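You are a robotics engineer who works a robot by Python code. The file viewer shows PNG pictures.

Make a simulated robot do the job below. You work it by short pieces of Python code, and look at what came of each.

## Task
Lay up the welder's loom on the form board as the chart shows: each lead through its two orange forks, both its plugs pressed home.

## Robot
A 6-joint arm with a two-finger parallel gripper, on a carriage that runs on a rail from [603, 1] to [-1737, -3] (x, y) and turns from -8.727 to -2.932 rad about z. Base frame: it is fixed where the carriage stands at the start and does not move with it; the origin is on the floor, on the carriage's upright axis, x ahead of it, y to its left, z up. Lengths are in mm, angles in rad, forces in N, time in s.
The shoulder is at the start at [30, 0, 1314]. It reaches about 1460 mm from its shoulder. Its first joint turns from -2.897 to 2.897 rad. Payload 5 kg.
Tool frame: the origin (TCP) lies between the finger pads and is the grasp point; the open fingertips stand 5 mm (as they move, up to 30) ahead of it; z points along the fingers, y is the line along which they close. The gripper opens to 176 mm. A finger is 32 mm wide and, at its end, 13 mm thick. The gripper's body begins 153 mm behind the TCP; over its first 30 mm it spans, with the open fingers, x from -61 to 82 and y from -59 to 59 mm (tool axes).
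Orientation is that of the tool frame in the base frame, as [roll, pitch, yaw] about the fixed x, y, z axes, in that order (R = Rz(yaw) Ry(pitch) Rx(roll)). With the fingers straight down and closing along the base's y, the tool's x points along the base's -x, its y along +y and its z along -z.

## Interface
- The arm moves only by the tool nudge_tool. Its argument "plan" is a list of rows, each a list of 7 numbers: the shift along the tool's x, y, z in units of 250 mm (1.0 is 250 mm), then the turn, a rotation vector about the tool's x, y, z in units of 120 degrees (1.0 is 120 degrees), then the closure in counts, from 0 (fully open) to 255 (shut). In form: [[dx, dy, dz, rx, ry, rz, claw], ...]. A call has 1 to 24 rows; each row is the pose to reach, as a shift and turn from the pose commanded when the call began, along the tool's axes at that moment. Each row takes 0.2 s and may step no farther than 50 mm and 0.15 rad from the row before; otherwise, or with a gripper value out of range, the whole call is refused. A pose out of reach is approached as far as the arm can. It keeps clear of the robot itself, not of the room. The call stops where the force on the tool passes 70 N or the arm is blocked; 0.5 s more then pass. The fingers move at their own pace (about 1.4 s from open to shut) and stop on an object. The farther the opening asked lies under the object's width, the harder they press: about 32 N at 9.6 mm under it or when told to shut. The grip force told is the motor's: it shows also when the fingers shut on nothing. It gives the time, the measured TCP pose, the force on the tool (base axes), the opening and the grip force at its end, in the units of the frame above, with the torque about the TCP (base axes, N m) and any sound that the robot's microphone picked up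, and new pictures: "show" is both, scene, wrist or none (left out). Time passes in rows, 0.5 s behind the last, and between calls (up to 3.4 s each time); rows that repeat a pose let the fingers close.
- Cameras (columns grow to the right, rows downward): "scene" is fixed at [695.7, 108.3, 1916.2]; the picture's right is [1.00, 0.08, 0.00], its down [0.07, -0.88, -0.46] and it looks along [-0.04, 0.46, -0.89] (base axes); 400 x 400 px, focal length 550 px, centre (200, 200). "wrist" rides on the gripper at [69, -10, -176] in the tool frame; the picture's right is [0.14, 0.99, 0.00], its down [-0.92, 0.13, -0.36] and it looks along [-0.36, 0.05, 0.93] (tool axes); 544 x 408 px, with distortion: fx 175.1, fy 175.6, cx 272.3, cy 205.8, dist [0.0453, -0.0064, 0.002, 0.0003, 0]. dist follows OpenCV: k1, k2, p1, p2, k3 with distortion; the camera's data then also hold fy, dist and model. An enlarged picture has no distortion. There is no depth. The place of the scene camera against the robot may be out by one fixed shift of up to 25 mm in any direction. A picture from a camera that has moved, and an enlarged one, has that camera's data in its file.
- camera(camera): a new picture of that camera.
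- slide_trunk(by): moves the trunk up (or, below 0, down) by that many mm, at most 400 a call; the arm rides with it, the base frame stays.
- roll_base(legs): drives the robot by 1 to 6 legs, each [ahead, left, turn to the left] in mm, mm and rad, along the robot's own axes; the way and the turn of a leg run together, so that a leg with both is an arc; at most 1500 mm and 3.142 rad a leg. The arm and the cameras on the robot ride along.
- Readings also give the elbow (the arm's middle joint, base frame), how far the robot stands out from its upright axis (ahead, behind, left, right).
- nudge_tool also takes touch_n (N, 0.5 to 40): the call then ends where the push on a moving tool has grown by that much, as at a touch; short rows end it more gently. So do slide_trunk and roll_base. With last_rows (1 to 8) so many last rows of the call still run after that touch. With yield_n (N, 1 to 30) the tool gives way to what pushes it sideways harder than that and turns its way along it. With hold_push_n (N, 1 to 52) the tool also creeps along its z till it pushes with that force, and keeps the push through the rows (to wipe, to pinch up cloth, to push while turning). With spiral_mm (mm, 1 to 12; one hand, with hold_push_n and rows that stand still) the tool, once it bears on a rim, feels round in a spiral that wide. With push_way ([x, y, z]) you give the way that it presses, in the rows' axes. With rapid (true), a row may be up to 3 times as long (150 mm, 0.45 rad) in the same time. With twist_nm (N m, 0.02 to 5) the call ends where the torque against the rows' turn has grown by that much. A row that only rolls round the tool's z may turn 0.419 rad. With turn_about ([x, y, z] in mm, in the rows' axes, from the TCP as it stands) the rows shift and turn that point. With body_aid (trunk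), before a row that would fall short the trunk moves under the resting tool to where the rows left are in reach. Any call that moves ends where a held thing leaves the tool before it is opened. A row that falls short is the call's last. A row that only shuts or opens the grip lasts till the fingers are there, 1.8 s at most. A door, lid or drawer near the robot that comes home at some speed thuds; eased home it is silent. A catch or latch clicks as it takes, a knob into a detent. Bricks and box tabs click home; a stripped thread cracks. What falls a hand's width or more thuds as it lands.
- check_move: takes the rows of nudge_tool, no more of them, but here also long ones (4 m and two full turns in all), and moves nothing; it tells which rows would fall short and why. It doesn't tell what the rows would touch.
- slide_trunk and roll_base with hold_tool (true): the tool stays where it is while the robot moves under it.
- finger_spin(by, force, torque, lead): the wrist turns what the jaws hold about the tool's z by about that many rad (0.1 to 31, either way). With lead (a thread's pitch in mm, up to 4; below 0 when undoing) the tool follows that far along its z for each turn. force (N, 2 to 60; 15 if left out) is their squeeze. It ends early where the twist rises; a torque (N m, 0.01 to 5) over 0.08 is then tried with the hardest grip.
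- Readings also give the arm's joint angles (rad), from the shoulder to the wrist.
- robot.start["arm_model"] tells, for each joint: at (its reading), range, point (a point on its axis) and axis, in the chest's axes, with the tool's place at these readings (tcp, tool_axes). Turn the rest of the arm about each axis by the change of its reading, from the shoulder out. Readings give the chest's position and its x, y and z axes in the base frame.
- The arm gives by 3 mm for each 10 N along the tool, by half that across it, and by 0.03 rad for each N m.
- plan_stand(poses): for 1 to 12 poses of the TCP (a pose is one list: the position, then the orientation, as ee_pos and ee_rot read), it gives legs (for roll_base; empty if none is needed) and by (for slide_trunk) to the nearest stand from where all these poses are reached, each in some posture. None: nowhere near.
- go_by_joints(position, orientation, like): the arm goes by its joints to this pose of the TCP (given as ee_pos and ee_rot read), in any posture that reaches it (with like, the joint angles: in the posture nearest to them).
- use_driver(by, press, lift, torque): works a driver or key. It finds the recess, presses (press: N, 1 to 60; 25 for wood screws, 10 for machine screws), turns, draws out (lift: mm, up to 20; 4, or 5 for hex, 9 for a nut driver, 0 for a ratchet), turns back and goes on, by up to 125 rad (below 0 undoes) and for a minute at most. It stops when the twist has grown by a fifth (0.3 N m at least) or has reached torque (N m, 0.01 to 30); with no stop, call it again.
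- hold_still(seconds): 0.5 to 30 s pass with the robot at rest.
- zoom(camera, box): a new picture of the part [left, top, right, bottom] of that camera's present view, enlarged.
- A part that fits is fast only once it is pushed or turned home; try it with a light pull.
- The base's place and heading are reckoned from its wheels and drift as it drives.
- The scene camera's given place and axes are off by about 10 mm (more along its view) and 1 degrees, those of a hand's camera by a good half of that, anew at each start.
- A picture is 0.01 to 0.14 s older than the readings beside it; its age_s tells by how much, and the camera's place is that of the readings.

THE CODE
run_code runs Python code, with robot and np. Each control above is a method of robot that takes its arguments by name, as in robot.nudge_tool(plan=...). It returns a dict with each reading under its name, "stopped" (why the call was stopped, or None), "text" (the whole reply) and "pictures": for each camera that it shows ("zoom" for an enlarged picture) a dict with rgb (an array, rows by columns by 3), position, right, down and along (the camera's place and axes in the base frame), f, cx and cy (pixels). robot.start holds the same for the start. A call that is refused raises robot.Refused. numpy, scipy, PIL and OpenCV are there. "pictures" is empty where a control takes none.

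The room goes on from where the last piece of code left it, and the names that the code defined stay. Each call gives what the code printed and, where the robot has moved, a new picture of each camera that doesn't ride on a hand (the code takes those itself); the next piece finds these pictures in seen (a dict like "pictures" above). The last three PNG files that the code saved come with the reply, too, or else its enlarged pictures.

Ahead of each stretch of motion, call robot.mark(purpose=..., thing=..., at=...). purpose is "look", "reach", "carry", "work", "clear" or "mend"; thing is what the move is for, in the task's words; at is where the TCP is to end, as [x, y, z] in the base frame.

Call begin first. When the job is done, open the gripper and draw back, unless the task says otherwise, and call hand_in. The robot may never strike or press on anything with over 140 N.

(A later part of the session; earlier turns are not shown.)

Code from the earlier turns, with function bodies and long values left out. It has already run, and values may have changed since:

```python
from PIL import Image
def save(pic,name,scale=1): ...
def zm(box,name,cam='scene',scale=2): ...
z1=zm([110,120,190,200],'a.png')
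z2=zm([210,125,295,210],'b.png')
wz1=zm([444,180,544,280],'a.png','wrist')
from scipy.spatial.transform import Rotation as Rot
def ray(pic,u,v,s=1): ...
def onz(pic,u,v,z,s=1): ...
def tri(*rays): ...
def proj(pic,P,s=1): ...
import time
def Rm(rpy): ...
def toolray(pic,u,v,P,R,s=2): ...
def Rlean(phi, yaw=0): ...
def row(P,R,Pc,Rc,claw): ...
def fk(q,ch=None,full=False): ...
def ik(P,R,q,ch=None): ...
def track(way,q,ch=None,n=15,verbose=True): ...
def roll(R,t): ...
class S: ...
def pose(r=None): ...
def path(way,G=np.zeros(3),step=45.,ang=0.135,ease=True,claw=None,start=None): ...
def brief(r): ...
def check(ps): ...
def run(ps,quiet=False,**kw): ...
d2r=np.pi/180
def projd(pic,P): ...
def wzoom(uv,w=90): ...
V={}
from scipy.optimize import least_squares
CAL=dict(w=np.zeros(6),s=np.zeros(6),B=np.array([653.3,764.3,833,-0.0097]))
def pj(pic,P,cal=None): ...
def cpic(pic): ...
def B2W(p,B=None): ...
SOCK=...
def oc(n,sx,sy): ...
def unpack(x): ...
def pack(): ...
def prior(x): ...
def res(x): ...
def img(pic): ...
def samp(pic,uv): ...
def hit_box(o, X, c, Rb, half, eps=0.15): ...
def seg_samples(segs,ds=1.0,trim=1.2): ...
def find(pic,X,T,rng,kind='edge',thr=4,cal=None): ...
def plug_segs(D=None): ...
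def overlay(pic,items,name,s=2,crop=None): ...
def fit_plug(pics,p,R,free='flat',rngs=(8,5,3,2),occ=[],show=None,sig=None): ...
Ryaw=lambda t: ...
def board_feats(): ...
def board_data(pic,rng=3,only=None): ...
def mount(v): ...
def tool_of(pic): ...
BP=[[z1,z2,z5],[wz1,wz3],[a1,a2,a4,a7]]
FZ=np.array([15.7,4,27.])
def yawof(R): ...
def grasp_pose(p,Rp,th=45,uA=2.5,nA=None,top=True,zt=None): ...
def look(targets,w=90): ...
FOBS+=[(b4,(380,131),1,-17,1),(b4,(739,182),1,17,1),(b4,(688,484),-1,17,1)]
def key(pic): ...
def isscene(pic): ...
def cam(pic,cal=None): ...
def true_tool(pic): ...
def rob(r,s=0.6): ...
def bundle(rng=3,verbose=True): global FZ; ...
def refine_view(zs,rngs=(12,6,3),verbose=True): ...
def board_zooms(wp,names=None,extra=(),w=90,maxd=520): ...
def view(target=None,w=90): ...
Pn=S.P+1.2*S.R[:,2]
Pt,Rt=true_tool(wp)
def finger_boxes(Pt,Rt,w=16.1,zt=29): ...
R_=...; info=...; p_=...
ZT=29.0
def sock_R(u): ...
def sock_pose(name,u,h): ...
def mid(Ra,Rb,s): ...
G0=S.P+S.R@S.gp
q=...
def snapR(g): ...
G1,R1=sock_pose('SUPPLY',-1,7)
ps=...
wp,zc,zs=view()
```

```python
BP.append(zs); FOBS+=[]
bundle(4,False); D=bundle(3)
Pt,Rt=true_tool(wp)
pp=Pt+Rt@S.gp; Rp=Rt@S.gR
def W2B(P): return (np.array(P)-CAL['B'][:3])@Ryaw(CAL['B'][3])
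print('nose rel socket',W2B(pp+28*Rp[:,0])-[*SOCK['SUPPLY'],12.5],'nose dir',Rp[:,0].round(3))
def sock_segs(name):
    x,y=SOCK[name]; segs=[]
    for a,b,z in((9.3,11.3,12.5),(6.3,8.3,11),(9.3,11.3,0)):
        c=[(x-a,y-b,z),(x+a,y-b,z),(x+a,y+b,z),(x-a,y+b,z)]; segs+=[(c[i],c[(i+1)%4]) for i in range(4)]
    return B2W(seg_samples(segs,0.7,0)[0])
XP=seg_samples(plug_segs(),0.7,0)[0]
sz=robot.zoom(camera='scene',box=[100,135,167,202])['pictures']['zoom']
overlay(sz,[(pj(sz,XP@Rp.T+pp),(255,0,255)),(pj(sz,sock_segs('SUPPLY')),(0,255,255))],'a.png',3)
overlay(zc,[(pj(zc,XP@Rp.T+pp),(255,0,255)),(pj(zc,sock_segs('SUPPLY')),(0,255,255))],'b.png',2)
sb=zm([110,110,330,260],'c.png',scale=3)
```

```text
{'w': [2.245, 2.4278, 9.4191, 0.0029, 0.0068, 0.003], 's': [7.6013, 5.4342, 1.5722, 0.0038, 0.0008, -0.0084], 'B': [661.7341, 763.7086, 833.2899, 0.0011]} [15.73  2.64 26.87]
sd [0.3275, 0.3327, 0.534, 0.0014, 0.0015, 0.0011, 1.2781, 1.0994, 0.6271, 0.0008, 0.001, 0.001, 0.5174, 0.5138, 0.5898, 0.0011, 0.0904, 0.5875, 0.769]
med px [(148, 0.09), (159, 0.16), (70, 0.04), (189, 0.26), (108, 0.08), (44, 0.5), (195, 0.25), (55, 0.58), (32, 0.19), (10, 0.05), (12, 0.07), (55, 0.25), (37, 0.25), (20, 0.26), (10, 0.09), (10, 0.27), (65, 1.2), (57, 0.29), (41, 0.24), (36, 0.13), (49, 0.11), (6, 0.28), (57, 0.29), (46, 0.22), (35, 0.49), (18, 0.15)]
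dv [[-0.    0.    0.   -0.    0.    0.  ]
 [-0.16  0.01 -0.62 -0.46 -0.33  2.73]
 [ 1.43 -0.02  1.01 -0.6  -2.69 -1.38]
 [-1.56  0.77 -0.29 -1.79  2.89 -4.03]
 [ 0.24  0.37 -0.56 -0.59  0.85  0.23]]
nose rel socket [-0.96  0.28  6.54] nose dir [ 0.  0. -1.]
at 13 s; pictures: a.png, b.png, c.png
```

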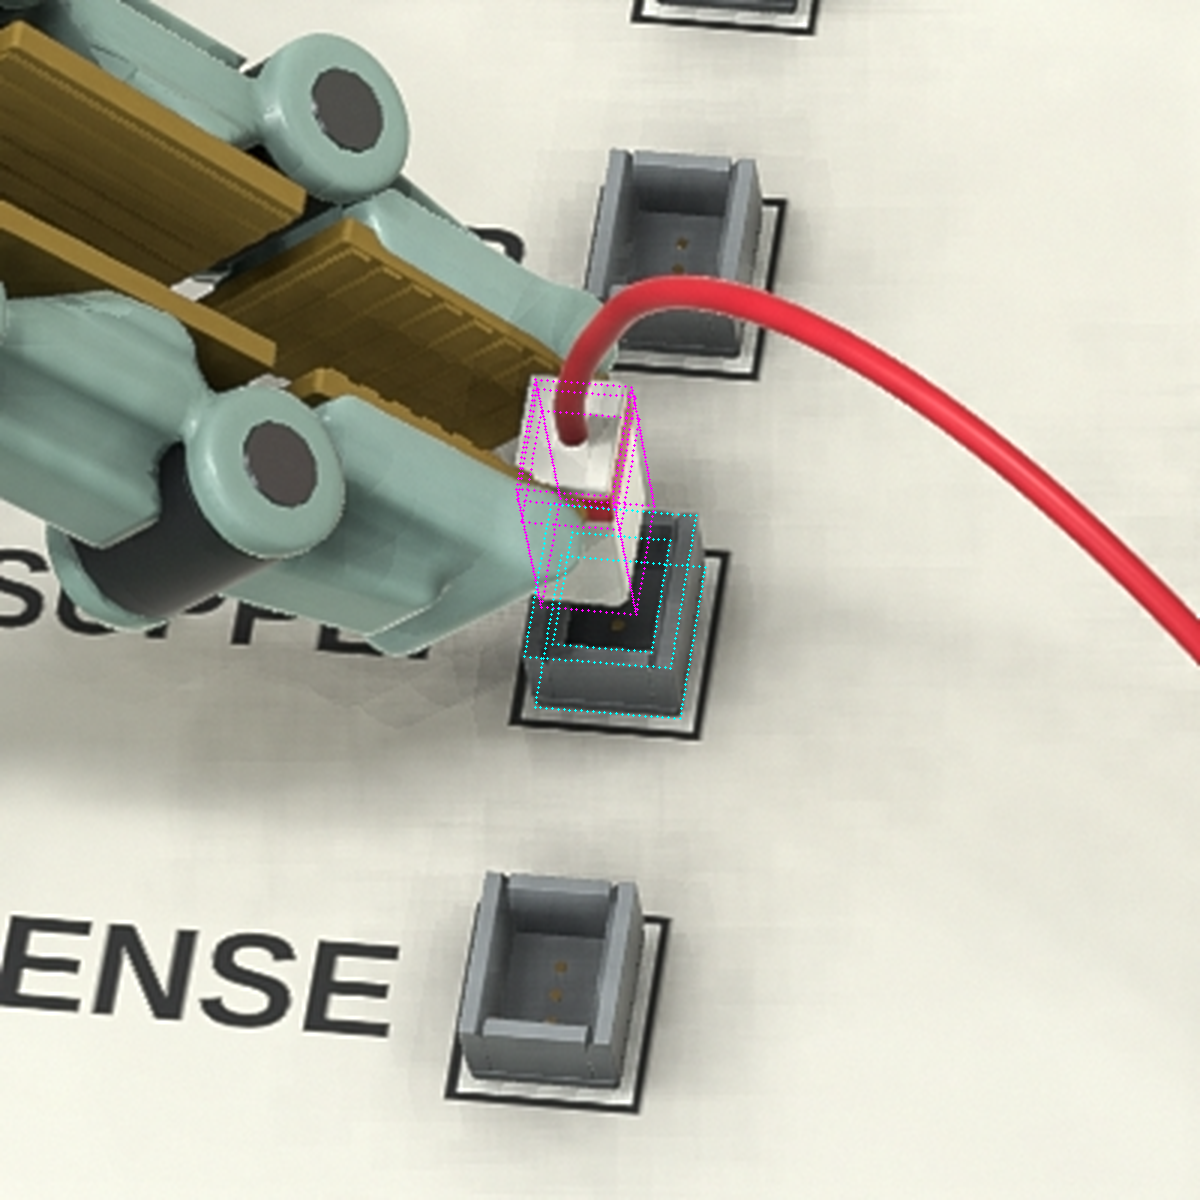

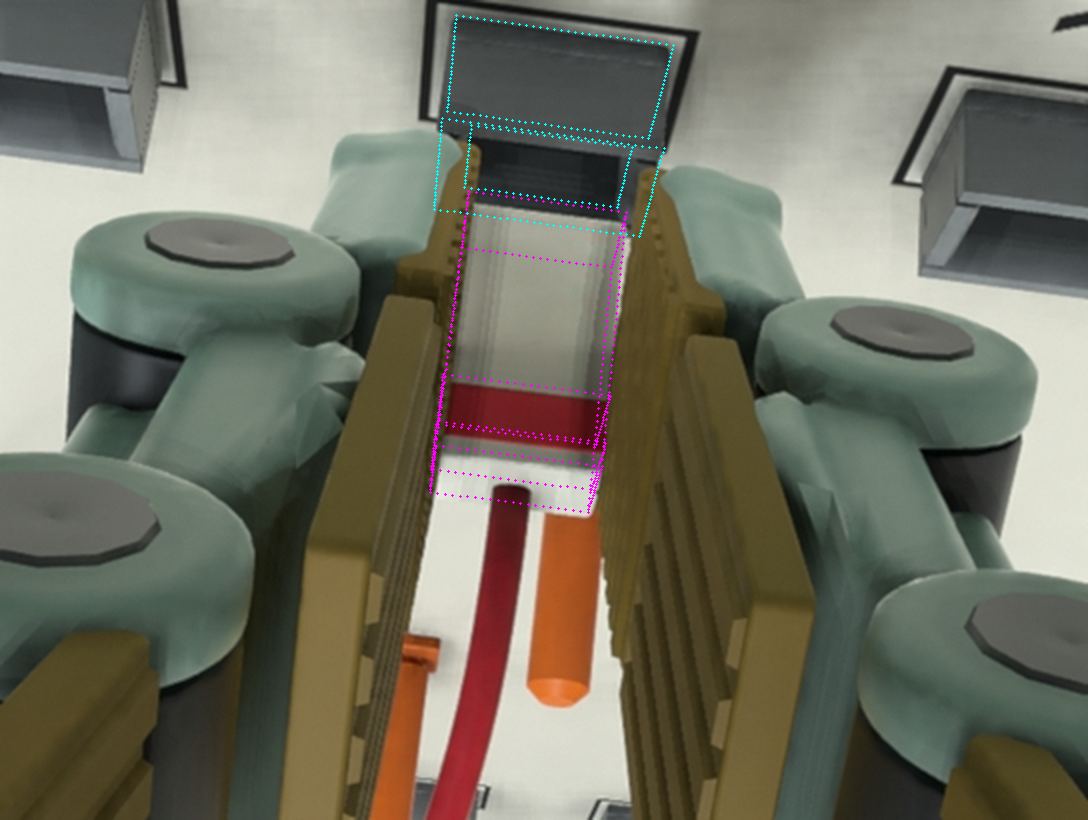

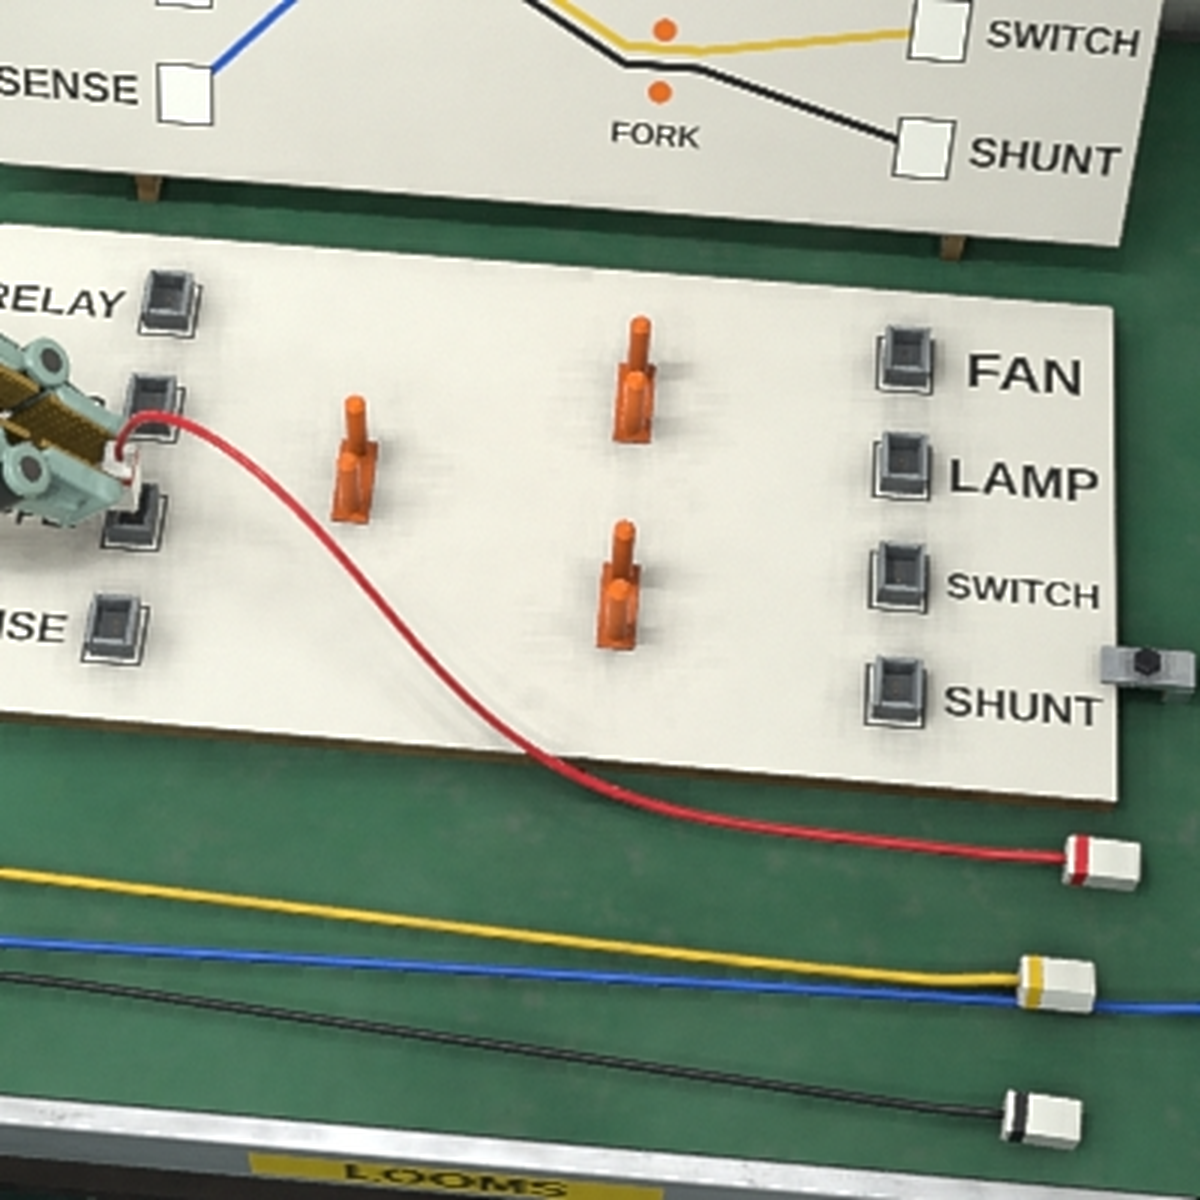

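```python
def fit_inhand(pics,Pt,Rt,gp,gR,rngs=(8,5,3,2),show=None,occ=[],sig=(1.5,0.4,1.5,0.03),thr=4):
    "plug between the pads: free in tool x,y,z and about tool y"
    X,T=seg_samples(plug_segs(),0.7); x=np.zeros(4)
    def mk(x):
        g=Rot.from_euler('y',x[3]).as_matrix()@gR; return gp+x[:3],g
    occ=finger_boxes(Pt,Rt,zt=FZ[2]+1)+list(occ)
    for rng in rngs:
        a,g=mk(x); pp=Pt+Rt@a;RR=Rt@g; data=[]
        for pic in pics:
            Xw=X@RR.T+pp; o=cam(pic)[0]
            vis=~hit_box(o,Xw,pp+RR@[14,0,0],RR,[14,8,6],0.05)
            for b in occ: vis&=~hit_box(o,Xw,*b)
            ok,uv,n=find(pic,Xw,T@RR.T,rng if not isscene(pic) else max(2,rng*0.6),thr=thr); ok&=vis; data.append((pic,X[ok],uv[ok],n[ok]))
        def f(x,raw=False):
            a,g=mk(x); r=[((pj(pic,Xs@(Rt@g).T+Pt+Rt@a)-uv)*n).sum(1) for pic,Xs,uv,n in data]
            return r if raw else np.r_[rob(np.concatenate(r),max(0.7,rng/4))*0.5,x/np.array(sig)]
        x=least_squares(f,x,x_scale='jac').x
    a,g=mk(x); print('in hand: change',x[:3],round(np.degrees(x[3]),2),'deg',[(len(r),np.median(np.abs(r)).round(2) if len(r) else None) for r in f(x,True)])
    if show:
        out=Image.new('RGB',(600*len(data),600))
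        for i,(pic,Xs,uv,n) in enumerate(data):
            m=pj(pic,Xs@(Rt@g).T+Pt+Rt@a); al=pj(pic,X@(Rt@g).T+Pt+Rt@a); c=al.mean(0)*4; h=int(np.ptp(al,axis=0).max()*3.6)
            out.paste(overlay(pic,[(m,(255,0,255))],None,4,(int(c[0]-h),int(c[1]-h),int(c[0]+h),int(c[1]+h))).resize((600,600),Image.LANCZOS),(600*i,0))
        out.save(show)
    return a,g
a_,g_=fit_inhand([zc,sz],Pt,Rt,S.gp,S.gR,show='a.png')
print('nose rel socket',W2B(Pt+Rt@(a_+28*g_[:,0]))-[*SOCK['SUPPLY'],12.5],'dir',np.degrees((Rt@g_)[:,0]))
print('A in plug',g_.T@([-16,0,FZ[2]+1]-a_)+[0,0,6])
```

```text
in hand: change [-0.25  0.31 -1.07] 1.07 deg [(78, np.float64(0.36)), (204, np.float64(0.2))]
nose rel socket [-2.06  0.59  7.48] dir [ -0.91   0.02 -57.29]
A in plug [4.46 0.31 2.45]
at 13 s; pictures: a.png
```

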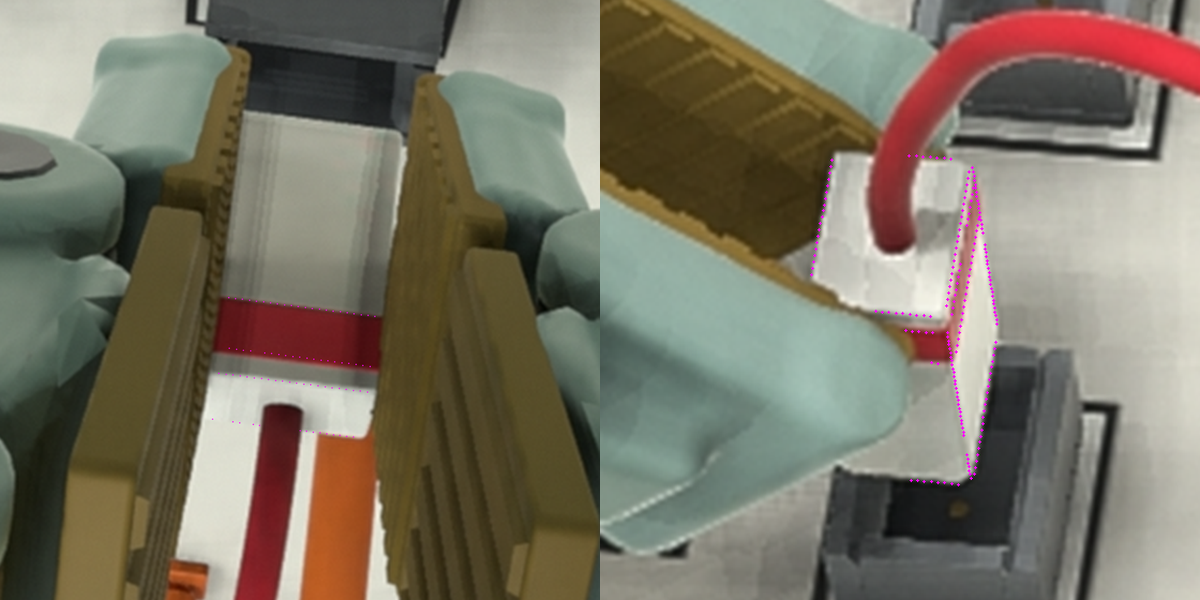

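```python
S.gp,S.gR=a_,g_
def aim(name,u,Pt,Rt,h):
    "commanded pose that puts the nose h above the rim, allowing for the true-minus-commanded offset seen at the last view"
    G,R=sock_pose(name,u,h); P=G-R@S.gp
    return P-S.off[0],S.off[1].T@R
S.off=(Pt-S.P,Rt@S.R.T)
hs=[5,2.5,0.5,-1.5,-3.5,-5.5,-7.5,-9,-10.5,-11.5]
ps=[(*aim('SUPPLY',-1,Pt,Rt,h),255) for h in hs]
robot.mark(purpose='work',thing='press the red plug home in SUPPLY',at=[float(x) for x in ps[-2][0]])
r=run(ps,touch_n=8); print(r['text'])
wp,zc,zs=view(); Pt,Rt=true_tool(wp)
sz=robot.zoom(camera='scene',box=[100,135,167,202])['pictures']['zoom']
def state(name,show='a.png',pics=None):
    a_,g_=fit_inhand(pics or [zc,sz],Pt,Rt,S.gp,S.gR,show=show,occ=[(B2W((*SOCK[name],6.25)),Ryaw(CAL['B'][3]),(9.3,11.3,6.9),0)])
    print('nose rel socket rim',W2B(Pt+Rt@(a_+28*g_[:,0]))-[*SOCK[name],12.5],'dir',np.degrees((Rt@g_)[:,0])[:2])
    return a_,g_
a_,g_=state('SUPPLY')
```

```text
t 15.2 pos [473.9, 735.5, 871.2] rot [-3.141, 0.801, -3.141] F [-2.7, 0.0, 0.1] M [-0.02, 0.08, -0.03] w 16.1 gf 32.0 q [-1.299, 1.131, 0.0, 1.766, -1.599, 0.764, 2.8] | stopped: stopped in row 9: the force on the tool changed by as much as was asked; the commanded pose now lies on the row's line, as far along as the tool got
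    {"joints allow a turn about the tool's z of": [0.175, -5.76], 'stopped in row 9': "the force on the tool changed by as much as was asked; the commanded pose now lies on the row's line, as far along as the tool got"}
time_s: 15.2
ee_pos: [473.9, 735.5, 871.2]
ee_rot: [-3.141, 0.801, -3.141]
force: [-2.7, 0.0, 0.1]
wrist_torque: [-0.02, 0.08, -0.03]
width: 16.1
grip_force: 32.0
joint angles: [-1.299, 1.131, 0.0, 1.766, -1.599, 0.764, 2.8]
elbow: [191.9, 585.2, 1550.0]
joints allow a turn about the tool's z of: [0.175, -5.76]
trunk travel left (down, up): [-281.0, 69.0]
robot x, y, heading: [2.2, -0.7, -0.001]
stands out: [833.0, 1967.0, 798.0, 247.0]
chest position: [0.1, -1.1, 1313.7]
chest axes: [[1.0, 0.0001, 0.0001], [-0.0001, 1.0, 0.0], [-0.0001, 0.0, 1.0]]
stopped in row 9: the force on the tool changed by as much as was asked; the commanded pose now lies on the row's line, as far along as the tool got
view: n 451 med 0.2 inl 0.9 dv [-0.04  0.77 -1.83  0.19 -1.52  1.57]
true-cmd [-0.18  0.99  1.93] [ 2.68 -1.32 -1.61] true-read [-0.18  0.99  1.93]
in hand: change [ 0.09 -0.35  1.08] 0.45 deg [(72, np.float64(0.27)), (160, np.float64(0.34))]
nose rel socket rim [ 0.04 -0.05 -4.89] dir [-0.5   0.13]
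at 15 s; pictures: scene, a.png
```

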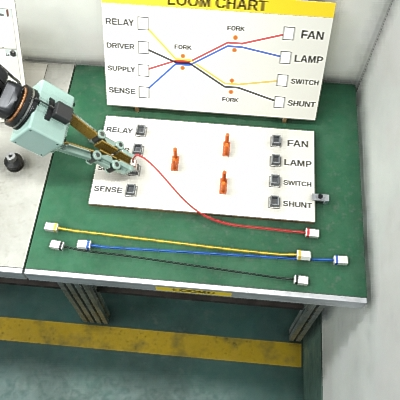

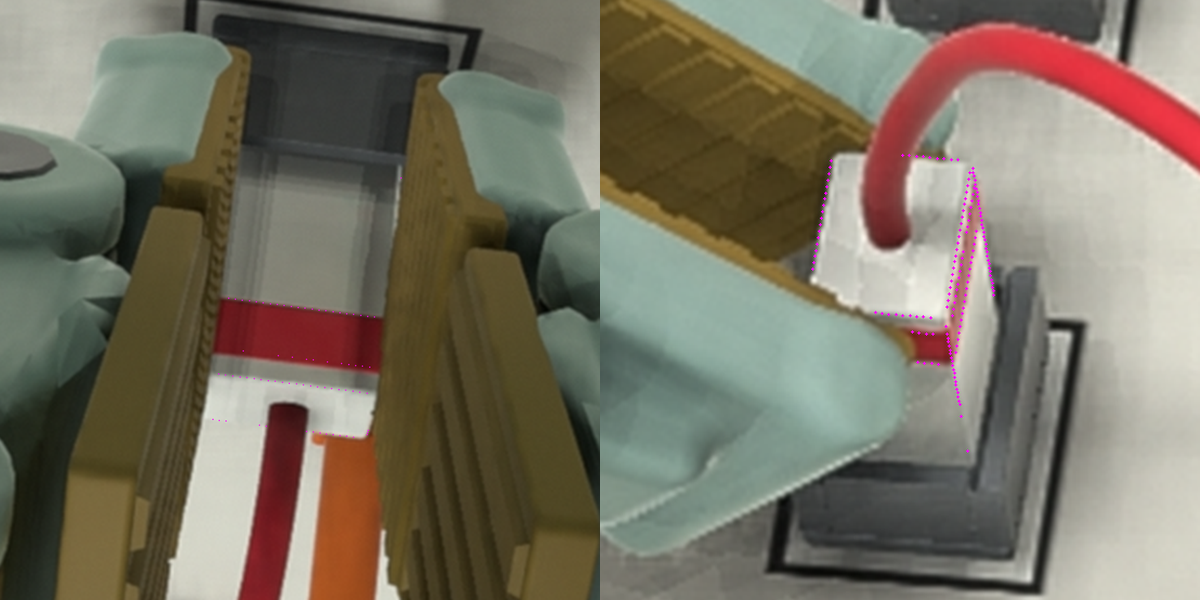

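```python
import re
def resync(r,ch,P_start,R_start):
    m=re.search(r'row (\d+)',r['stopped']); k=int(m.group(1))-1 if m else len(ch)-1
    pts=[P_start]+[c[0] for c in ch[:k+1]]; Rs=[R_start]+[c[1] for c in ch[:k+1]]; p=pose(r)[0]; best=None
    for i in range(len(pts)-1):
        d=pts[i+1]-pts[i]; L=d@d; s=0 if L<1e-9 else np.clip((p-pts[i])@d/L,0,1); q=pts[i]+s*d; e=np.linalg.norm(q-p)
        if best is None or e<best[0]: best=(e,q,mid(Rs[i],Rs[i+1],s))
    S.P,S.R=best[1],best[2]
def run(ps,quiet=False,**kw):
    for i in range(0,len(ps),24):
        ch=ps[i:i+24]; Ps,Rs=S.P.copy(),S.R.copy()
        r=robot.nudge_tool(plan=[[float(x) for x in row(p,R,S.P,S.R,c)] for p,R,c in ch],**kw)
        S.last=r; S.log.append(r); S.claw=ch[-1][2]
        if r['stopped']:
            resync(r,ch,Ps,Rs); brief(r); return r
        S.P,S.R=ch[-1][0].copy(),ch[-1][1].copy()
    if not quiet:
        brief(r); p,R=pose(r); print('   off cmd',p-S.P,np.degrees(Rot.from_matrix(R@S.R.T).as_rotvec()))
    return r
resync(r,ps,ps[0][0],ps[0][1]); print(S.P)
ps=[(S.P+[max(0,d-5)*0.25,0,-d],S.R,255) for d in np.arange(1.5,12.1,1.5)]
r=run(ps,touch_n=25)
wp,zc,zs=view(); Pt,Rt=true_tool(wp)
sz=robot.zoom(camera='scene',box=[100,135,167,202])['pictures']['zoom']
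a_,g_=state('SUPPLY')
```

```text
[474.31 735.96 871.2 ]
t 17.1 pos [473.6, 736.3, 866.6] rot [3.14, 0.813, 3.138] F [-7.0, -5.5, 17.8] M [0.0, -0.29, -0.07] w 16.1 gf 31.6 q [-1.304, 1.145, 0.0, 1.759, -1.604, 0.777, 2.812] | stopped: None
    {"joints allow a turn about the tool's z of": [0.175, -5.76], 'heard': 'snap'}
   off cmd [-2.46  0.34  7.4 ] [ 0.08 -0.71 -0.29]
view: n 492 med 0.18 inl 0.91 dv [ 0.33  0.93  0.11 -0.23 -0.56  0.84]
true-cmd [-2.67  0.59  8.56] [  2.67 -13.56  -5.86] true-read [-0.21  0.25  1.16]
in hand: change [ 0.1  -0.33  1.08] 0.32 deg [(66, np.float64(0.24)), (150, np.float64(0.42))]
nose rel socket rim [ 0.15 -0.03 -9.93] dir [0.3  0.13]
at 17 s; pictures: scene, a.png
```

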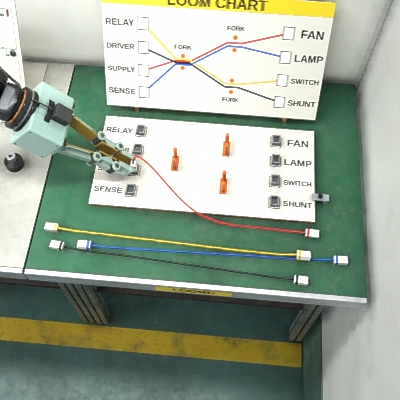

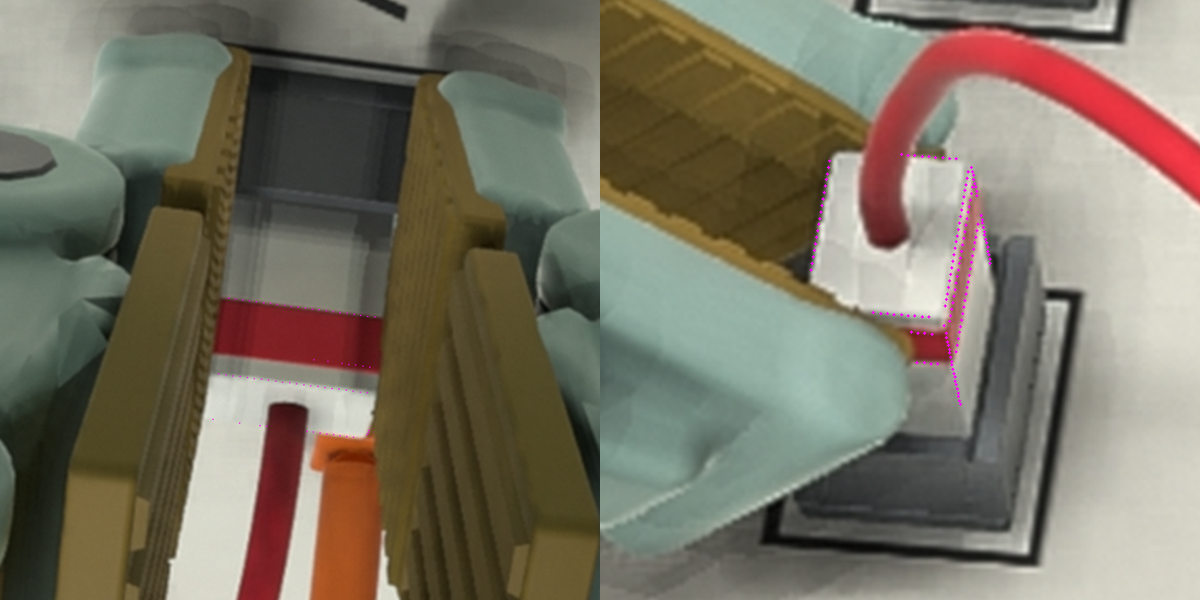

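```python
Pseat=S.P+[-2.4,0,7.6]
robot.mark(purpose='work',thing='light pull on the red plug in SUPPLY',at=[float(x) for x in Pseat])
ps=[(S.P+(Pseat-S.P)*0.5,S.R,255),(Pseat,S.R,255),(Pseat+[-0.3,0,1.5],S.R,255),(Pseat+[-0.6,0,3],S.R,255)]
r=run(ps)
wp,zc,zs=view(); Pt,Rt=true_tool(wp)
sz=robot.zoom(camera='scene',box=[100,135,167,202])['pictures']['zoom']
a_,g_=state('SUPPLY')
zr=zm([280,200,347,267],'b.png')
```

```text
t 18.0 pos [474.0, 737.2, 866.9] rot [-3.14, 0.796, 3.14] F [-1.5, -0.2, -8.3] M [0.17, 0.15, 0.15] w 16.1 gf 32.3 q [-1.299, 1.136, 0.0, 1.763, -1.595, 0.761, 2.798] | stopped: None
    {"joints allow a turn about the tool's z of": [0.175, -5.76]}
   off cmd [ 0.94  1.24 -2.9 ] [-0.04  0.26 -0.3 ]
view: n 472 med 0.17 inl 0.91 dv [ 1.21  1.31 -0.34  0.47 -3.47 -1.65]
true-cmd [ 0.74  0.65 -1.29] [-0.98  3.9  -6.45] true-read [-0.2  -0.6   1.61]
in hand: change [ 0.1  -0.29  1.11] 0.34 deg [(64, np.float64(0.25)), (149, np.float64(0.49))]
nose rel socket rim [-0.   -0.06 -9.69] dir [-0.72 -0.08]
at 18 s; pictures: scene, a.png, b.png
```

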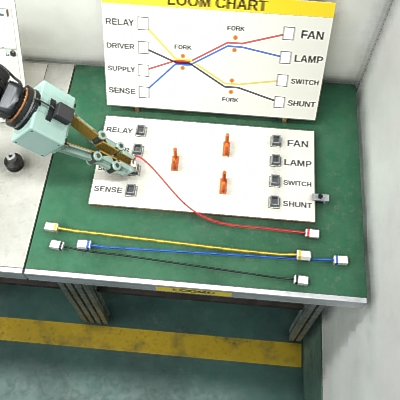

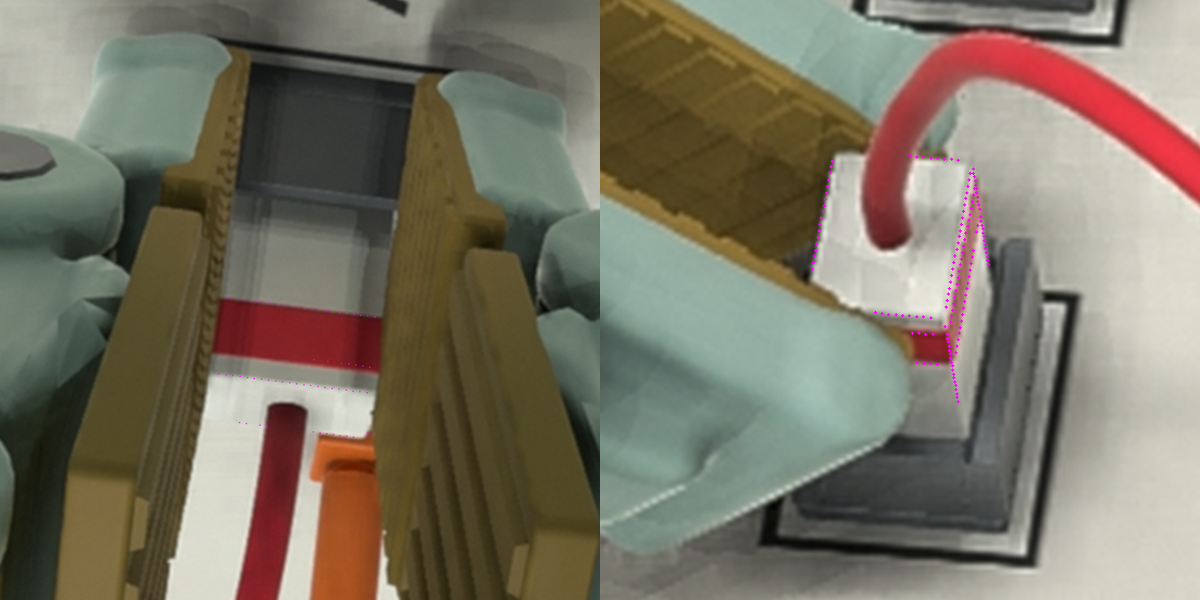

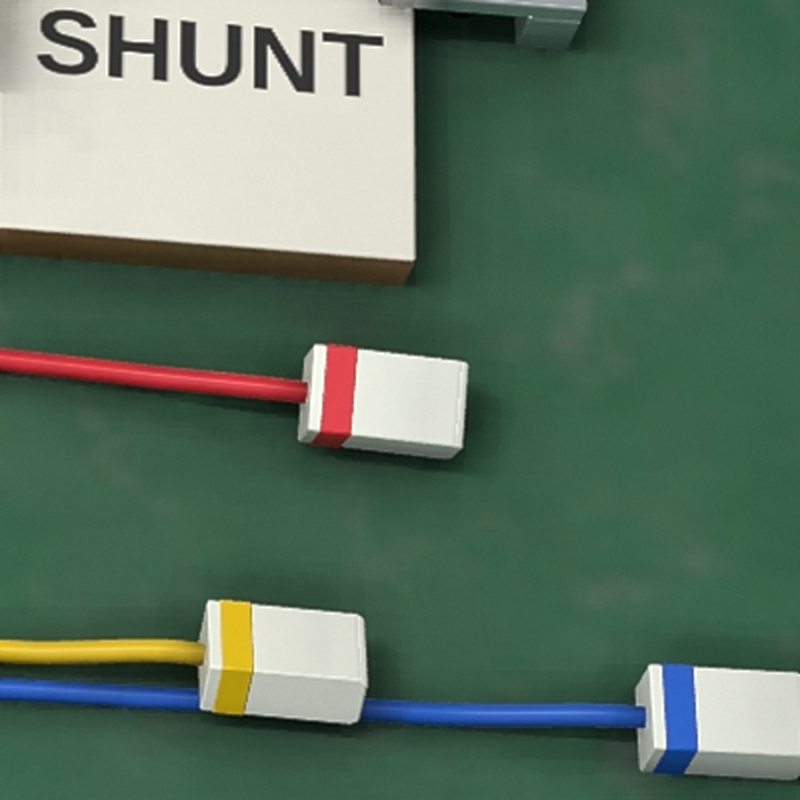

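```python
sb=robot.zoom(camera='scene',box=[125,125,245,245])['pictures']['zoom']; sb2=robot.zoom(camera='scene',box=[200,160,320,280])['pictures']['zoom']
def colmask(pic,col):
    a=pic['rgb'].astype(float); r,g,b=a[...,0],a[...,1],a[...,2]
    if col=='red': return (r>1.9*g)&(r>70)&(b>0.85*g)
    if col=='yellow': return (r>1.9*b)&(g>0.72*r)&(g<r)&(r>130)
    if col=='blue': return (b>1.8*r)&(b>1.3*g)&(b>90)
    if col=='black': return a.max(2)<75
# fork geometry
zf=robot.zoom(camera='scene',box=[150,125,240,215])['pictures']['zoom']
for nm,pic,tips,base in [('c',z1,[(637,393),(651,289)],[(608,503),(675,509),(693,362),(626,357)]),('u',z2,[(157,184),(165,87)],[(117,292),(181,296),(190,159),(128,155)]),('l',z2,[(128,543),(137,440)],[(89,647),(154,651),(164,505),(99,501)])]:
    print(nm,[W2B(onz(cpic(pic),*q,CAL['B'][2]+1,2))[:2] for q in base])
    for h in (36,38,40): print('   ',h,[W2B(onz(cpic(pic),*q,CAL['B'][2]+h,2))[:2] for q in tips])
print(W2B(tri(ray(cpic(z2),128,543,2),ray(cpic(wz1),997,233,2))[0]),W2B(tri(ray(cpic(z2),137,440,2),ray(cpic(wz1),1072,243,2))[0]))
print(W2B(tri(ray(cpic(z1),637,393,2),ray(cpic(V[len(V)-4]['z'][0]),558,703,2))[0]))
p2,R2,info=fit_plug([zr],[*onz(cpic(zr),306,391,CAL['B'][2]-6,2)],Ryaw(0.0),'flat',show='b.png'); print(p2,np.degrees(yawof(R2)),info,'in board frame',W2B(p2))
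save(sb,'a.png',2)
```

```text
c [array([-77.71, -19.36]), array([-62.3 , -19.55]), array([-62.42,  20.27]), array([-78.03,  20.21])]
    36 [array([-70.65, -11.07]), array([-70.57,  16.72])]
    38 [array([-70.44, -12.31]), array([-70.36,  15.42])]
    40 [array([-70.22, -13.55]), array([-70.14,  14.13])]
u [array([37.12, 29.87]), array([52.9 , 30.16]), array([52.56, 70.74]), array([37.04, 70.51])]
    36 [array([44.72, 39.1 ]), array([44.8 , 67.49])]
    38 [array([44.71, 37.76]), array([44.79, 66.1 ])]
    40 [array([44.7 , 36.43]), array([44.78, 64.71])]
l [array([ 37.43, -70.08]), array([ 52.87, -69.75]), array([ 52.61, -29.59]), array([ 36.94, -29.9 ])]
    36 [array([ 44.58, -60.95]), array([ 44.78, -33.01])]
    38 [array([ 44.58, -62.1 ]), array([ 44.77, -34.21])]
    40 [array([ 44.57, -63.25]), array([ 44.77, -35.41])]
[ 44.01 -64.15  41.8 ] [ 44.1  -36.25  41.66]
[-70.01 -14.31  41.83]
[892.05 617.49 827.29] -4.374006584277079 {'n': 187, 'med': 0.55} in board frame [ 230.15 -146.47   -6.  ]
at 18 s; pictures: b.png, a.png
```

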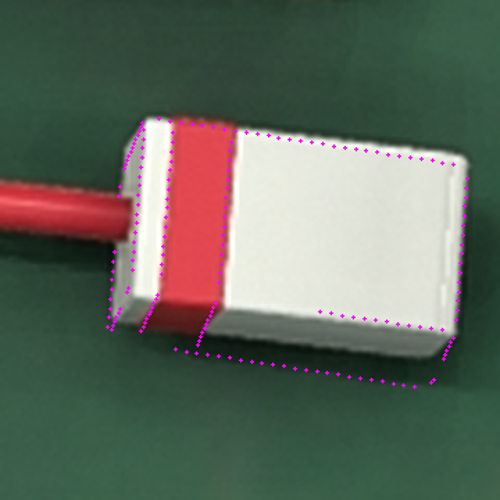

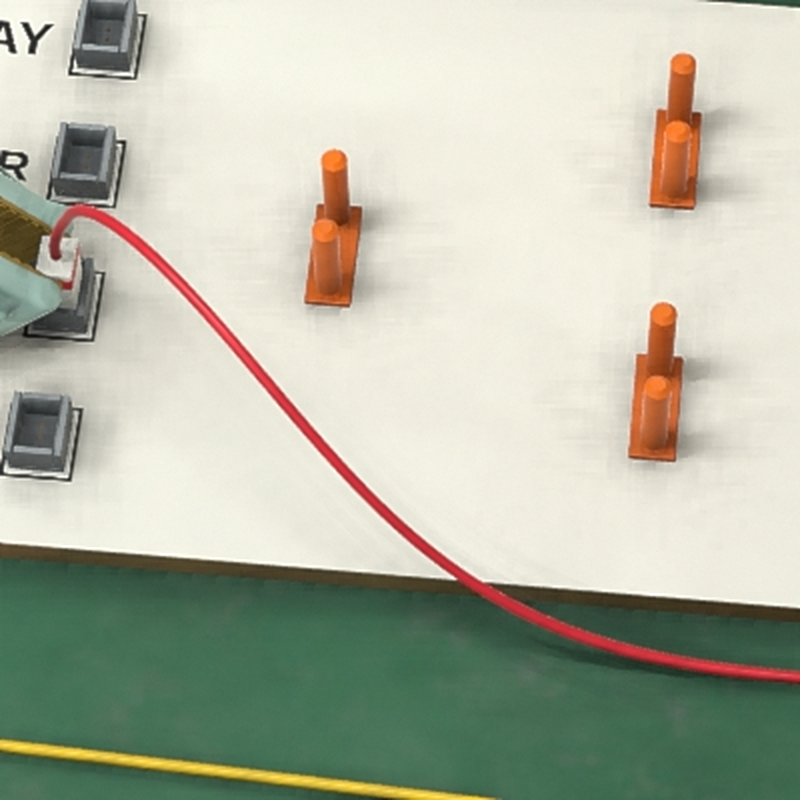

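```python
def fit_rest(pics,p,yaw,roll=0,pitch=0,rngs=(8,5,3,2),show=None,zt=None,occ=[],sig=(0.3,0.05),lift=0):
    "plug resting on the table: free x,y,yaw,roll,pitch; its lowest corner is on the table"
    zt=CAL['B'][2]-12 if zt is None else zt
    X,T=seg_samples(plug_segs(),0.8); C=np.array([[a,b,c] for a in(0,28) for b in(-8,8) for c in(-6,6)])
    def mk(x):
        R=Rot.from_euler('xyz',[x[3],x[4],x[2]]).as_matrix(); return np.array([x[0],x[1],zt+lift-(C@R.T)[:,2].min()]),R
    x=np.array([p[0],p[1],yaw,roll,pitch])
    for rng in rngs:
        pp,RR=mk(x); data=[]
        for pic in pics:
            Xw=X@RR.T+pp; o=cam(pic)[0]; vis=~hit_box(o,Xw,pp+RR@[14,0,0],RR,[14,8,6],0.05)
            for b in occ: vis&=~hit_box(o,Xw,*b)
            ok,uv,n=find(pic,Xw,T@RR.T,rng); ok&=vis; data.append((pic,X[ok],uv[ok],n[ok]))
        def f(x,raw=False):
            pp,RR=mk(x); r=[((pj(pic,Xs@RR.T+pp)-uv)*n).sum(1) for pic,Xs,uv,n in data]
            return r if raw else np.r_[rob(np.concatenate(r),max(0.7,rng/3))*0.5,x[3]/sig[0],x[4]/sig[1]]
        x=least_squares(f,x,x_scale=[1,1,.05,.05,.05]).x
    pp,RR=mk(x); print('plug',pp,'yaw,roll,pitch',np.degrees(x[2:]),[(len(r),round(float(np.median(np.abs(r))),2) if len(r) else None) for r in f(x,True)])
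    if show:
        out=Image.new('RGB',(500*len(data),500))
        for i,(pic,Xs,uv,n) in enumerate(data):
            m=pj(pic,Xs@RR.T+pp); al=pj(pic,X@RR.T+pp); c=al.mean(0)*3; h=int(np.ptp(al,axis=0).max()*2.3)
            out.paste(overlay(pic,[(m,(255,0,255))],None,3,(int(c[0]-h),int(c[1]-h),int(c[0]+h),int(c[1]+h))).resize((500,500),Image.LANCZOS),(500*i,0))
        out.save(show)
    return pp,RR
p2,R2=fit_rest([zr],p2+[0,-1,0],-0.07,roll=0.2,show='b.png')
open('rod.py','w').write('''
import numpy as np
from scipy.linalg import solveh_banded
FORK=dict(c=(-70.,0.),u=(45.,50.),l=(45.,-50.))
SOCK=dict(SENSE=(-160,-81),SUPPLY=(-160,-27),DRIVER=(-160,27),RELAY=(-160,81),SHUNT=(160,-81),SWITCH=(160,-27),LAMP=(160,27),FAN=(160,81))
I3=np.eye(3)
def box_sdf(X,c,R,h):
    a=(X-c)@R; q=np.abs(a)-h; out=np.maximum(q,0); d=np.linalg.norm(out,axis=1); ins=d<1e-9
    n=out*np.sign(a)/np.maximum(d,1e-9)[:,None]
    if ins.any():
        k=q[ins].argmax(1); m=np.zeros((ins.sum(),3)); m[np.arange(len(k)),k]=np.sign(a[ins][np.arange(len(k)),k]); n[ins]=m; d[ins]=q[ins].max(1)
    return d,n@R.T
def cap_sdf(X,A,B,r):
    D=B-A; t=np.clip(((X[:,None]-A[None])*D).sum(2)/(D*D).sum(1),0,1); V=X[:,None]-A[None]-t[...,None]*D; d=np.linalg.norm(V,axis=2); k=d.argmin(1); i=np.arange(len(X))
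    return d[i,k]-r,V[i,k]/np.maximum(d[i,k],1e-9)[:,None]
PA=np.array([[x,y+s*14,0] for x,y in FORK.values() for s in(-1,1)],float); PB=PA+[0,0,38]
class Rod:
    def __init__(s,X,L,Lg=45.,gj=0.7,mu=0.5):
        s.X=np.array(X,float); s.N=len(X); s.l=L/(s.N-1); s.L=L; s.EI=Lg**3; s.gj=gj; s.mu=mu; s.tw=0.; s.boxes=[]; s.moving=[]; s.cables=[]; s.K0=np.zeros((s.N,3)); s.fn=None
    def sdf(s,M):
        ds=[M[:,2]+12]; ns=[np.tile([0,0,1.],(len(M),1))]
        d,n=box_sdf(M,np.array([0,0,-50.]),I3,np.array([250,120,50.])); ds.append(d);ns.append(n)
        d,n=cap_sdf(M,PA,PB,4.5); ds.append(d);ns.append(n)
        for b in s.boxes+s.moving: d,n=box_sdf(M,*b); ds.append(d);ns.append(n)
        for C in s.cables: d,n=cap_sdf(M,C[:-1],C[1:],2.); ds.append(d);ns.append(n)
        return np.array(ds)-2,np.array(ns)
    def full(s,X): return np.vstack([X[0]+s.l*s.Ra[:,0],X,X[-1]+s.l*s.Rb[:,0]])
    def twist(s,X):
        t=np.diff(X,axis=0); t/=np.linalg.norm(t,axis=1)[:,None]; t=np.vstack([-s.Ra[:,0],t,s.Rb[:,0]]); u=s.Ra[:,2].copy()
        c=(t[:-1]*t[1:]).sum(1)
        for i in range(len(t)-1): u=u-(u@t[i+1])/(1+c[i])*(t[i]+t[i+1])
        a=np.arctan2(np.cross(u,s.Rb[:,2])@t[-1],u@s.Rb[:,2]); a=s.tw+(a-s.tw+np.pi)%(2*np.pi)-np.pi
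        kb=2*np.cross(t[:-1],t[1:])/(1+c)[:,None]; ge=(kb[:-1]+kb[1:])/(2*s.l); g=np.zeros_like(X); g[1:]+=ge; g[:-1]-=ge
        return a,g
    def step(s,pa,Ra,pb,Rb,iters=40):
        s.Ra,s.Rb=Ra,Rb; N=s.N;l=s.l; Xp=s.X.copy(); X=s.X.copy()
        w=np.linspace(0,1,N)[:,None]; X+=(pa-X[0])*(1-w)**6+(pb-X[-1])*w**6
        ks=60*s.EI/l**3; kc=4*s.EI/l**3; kv=0.002*l
        D=np.zeros((N,N)); D[0,0]=-1;D[0,1]=1;D[-1,-1]=-1;D[-1,-2]=1
        for i in range(1,N-1): D[i,i-1:i+2]=[1,-2,1]
        bw=np.full(N,s.EI/l**3); b0=np.zeros((N,3)); b0[0]=l*Ra[:,0]; b0[-1]=l*Rb[:,0]
        Hb=np.kron(D.T@(bw[:,None]*D),I3); E=np.zeros((N-1,N)); E[np.arange(N-1),np.arange(N-1)]=-1; E[np.arange(N-1),np.arange(1,N)]=1
        d,n=s.sdf(Xp); fn=(kc*np.maximum(-d,0)); fn[3+len(s.boxes):3+len(s.boxes)+len(s.moving)]=0; lam=np.minimum(fn.sum(0),40*l)*s.mu; nf=n[fn.argmax(0),np.arange(N)]; Pt=I3-nf[:,:,None]*nf[:,None,:]
        GJ=s.gj*s.EI/s.L; eps=0.03
        def en(X,grad=False):
            k=D@X+b0-s.K0; e=np.diff(X,axis=0); el=np.linalg.norm(e,axis=1); d,n=s.sdf(X); pen=np.maximum(-d,0)
            u=np.einsum('ijk,ik->ij',Pt,X-Xp); un=np.sqrt((u*u).sum(1)+eps**2); tw,gt=s.twist(X)
            V=0.5*(bw*(k*k).sum(1)).sum()+0.5*ks*((el-l)**2).sum()+l*X[:,2].sum()+0.5*kc*(pen**2).sum()+(lam*un).sum()+0.5*GJ*tw**2+0.5*kv*((X-Xp)**2).sum()
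            if not grad: return V
            t=e/el[:,None]; g=D.T@(bw[:,None]*k)+E.T@(ks*(el-l)[:,None]*t)-kc*(pen[...,None]*n).sum(0)+(lam/un)[:,None]*u+GJ*tw*gt+kv*(X-Xp); g[:,2]+=l
            tt=t[:,:,None]*t[:,None,:]; He=ks*(tt+np.maximum(1-l/el,0)[:,None,None]*(I3-tt))
            Hn=kc*np.einsum('ci,cij,cik->ijk',(d<0.02)*1.,n,n)+(lam/un)[:,None,None]*Pt+kv*I3
            H=Hb.copy().reshape(N,3,N,3); i=np.arange(N); j=i[:-1]
            H[i,:,i,:]+=Hn; H[j,:,j,:]+=He; H[j+1,:,j+1,:]+=He; H[j,:,j+1,:]-=He; H[j+1,:,j,:]-=He
            return V,g,H.reshape(3*N,3*N),tw
        for it in range(iters):
            V,g,H,tw=en(X,True); s.tw=tw; Hs=H[3:-3,3:-3]; m=len(Hs); ab=np.zeros((9,m))
            for k in range(9): ab[k,:m-k]=np.diagonal(Hs,-k)
            dx=np.zeros_like(X); dx[1:-1]=-solveh_banded(ab,g[1:-1].ravel(),lower=True).reshape(-1,3); mx=np.abs(dx).max()
            if mx<0.01: break
            a=min(1,2./mx)
            for k in range(8):
                if en(X+a*dx)<V: break
                a*=0.4
            X=X+a*dx
        s.X=X; s.force=g[[0,-1]]; return X
def crossings(X):
    out={}
    for k,(fx,fy) in FORK.items():
        a=X[:,0]-fx; r=[]
        for i in np.where(a[:-1]*a[1:]<=0)[0]:
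            p=X[i]+(X[i+1]-X[i])*a[i]/(a[i]-a[i+1]+1e-12); r.append((round(float(p[1]-fy),1),round(float(p[2]),1)))
        out[k]=r
    return out
''')
import importlib,sys,os; sys.path.insert(0,os.getcwd()); import rod; importlib.reload(rod)
RB=Ryaw(CAL['B'][3])
def seat(name,u): return np.array([*SOCK[name],30.6]),RB.T@sock_R(u)
def init_curve(pa,Ra,pb,Rb,L,N=72):
    from scipy.optimize import brentq
    s=np.linspace(0,1,400)[:,None]
    def cv(k): return (1-s)**3*pa+3*(1-s)**2*s*(pa-k*Ra[:,0])+3*(1-s)*s**2*(pb-k*Rb[:,0])+s**3*pb
    ln=lambda C:np.r_[0,np.cumsum(np.linalg.norm(np.diff(C,axis=0),axis=1))]
    C=cv(brentq(lambda k:ln(cv(k))[-1]-L,0,800)); a=ln(C); return np.stack([np.interp(np.linspace(0,a[-1],N),a,C[:,k]) for k in range(3)],1)
pa,Ra=seat('SUPPLY',-1); pb,Rb=W2B(p2),RB.T@R2
t0=time.time(); items=[]
for Lg,col in((35,(0,0,255)),(55,(0,160,0)),(80,(0,0,0))):
    rd=rod.Rod(init_curve(pa,Ra,pb,Rb,500),500,Lg,mu=0.0)
    for k in range(25): rd.step(pa,Ra,pb,Rb)
    print(Lg,rd.tw,rd.X[:,2].max(),rod.crossings(rd.X),rd.force.round(),time.time()-t0); items.append(rd.X.copy())
sall=robot.zoom(camera='scene',box=[120,90,330,300])['pictures']['zoom']
overlay(sall,[(pj(sall,B2W(X)),c) for X,c in zip(items,[(0,0,255),(0,160,0),(0,0,0)])],'a.png',3)
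```

```text
plug [891.87 617.54 829.01] yaw,roll,pitch [-2.34 13.71 -0.47] [(273, 0.38)]
35 -1.1622543581170217 42.28819512762275 {'c': [(-169.8, -10.0)], 'u': [(-238.3, -10.0)], 'l': [(-138.3, -10.0)]} [[ 3.  1. 91.]
 [-3.  2. 43.]] 0.6574385166168213
55 -1.1428520559602977 50.43204032973168 {'c': [(-161.2, -9.9)], 'u': [(-235.9, -10.0)], 'l': [(-135.9, -10.0)]} [[ 14.  -6. 150.]
 [-14.   6.  60.]] 0.9608955383300781
80 -1.217685329439874 64.56026094032248 {'c': [(-152.7, 7.4)], 'u': [(-228.5, -10.0)], 'l': [(-128.5, -10.0)]} [[ 42. -17. 206.]
 [-42.  17.  79.]] 1.1612277030944824
at 18 s; pictures: b.png, a.png
```

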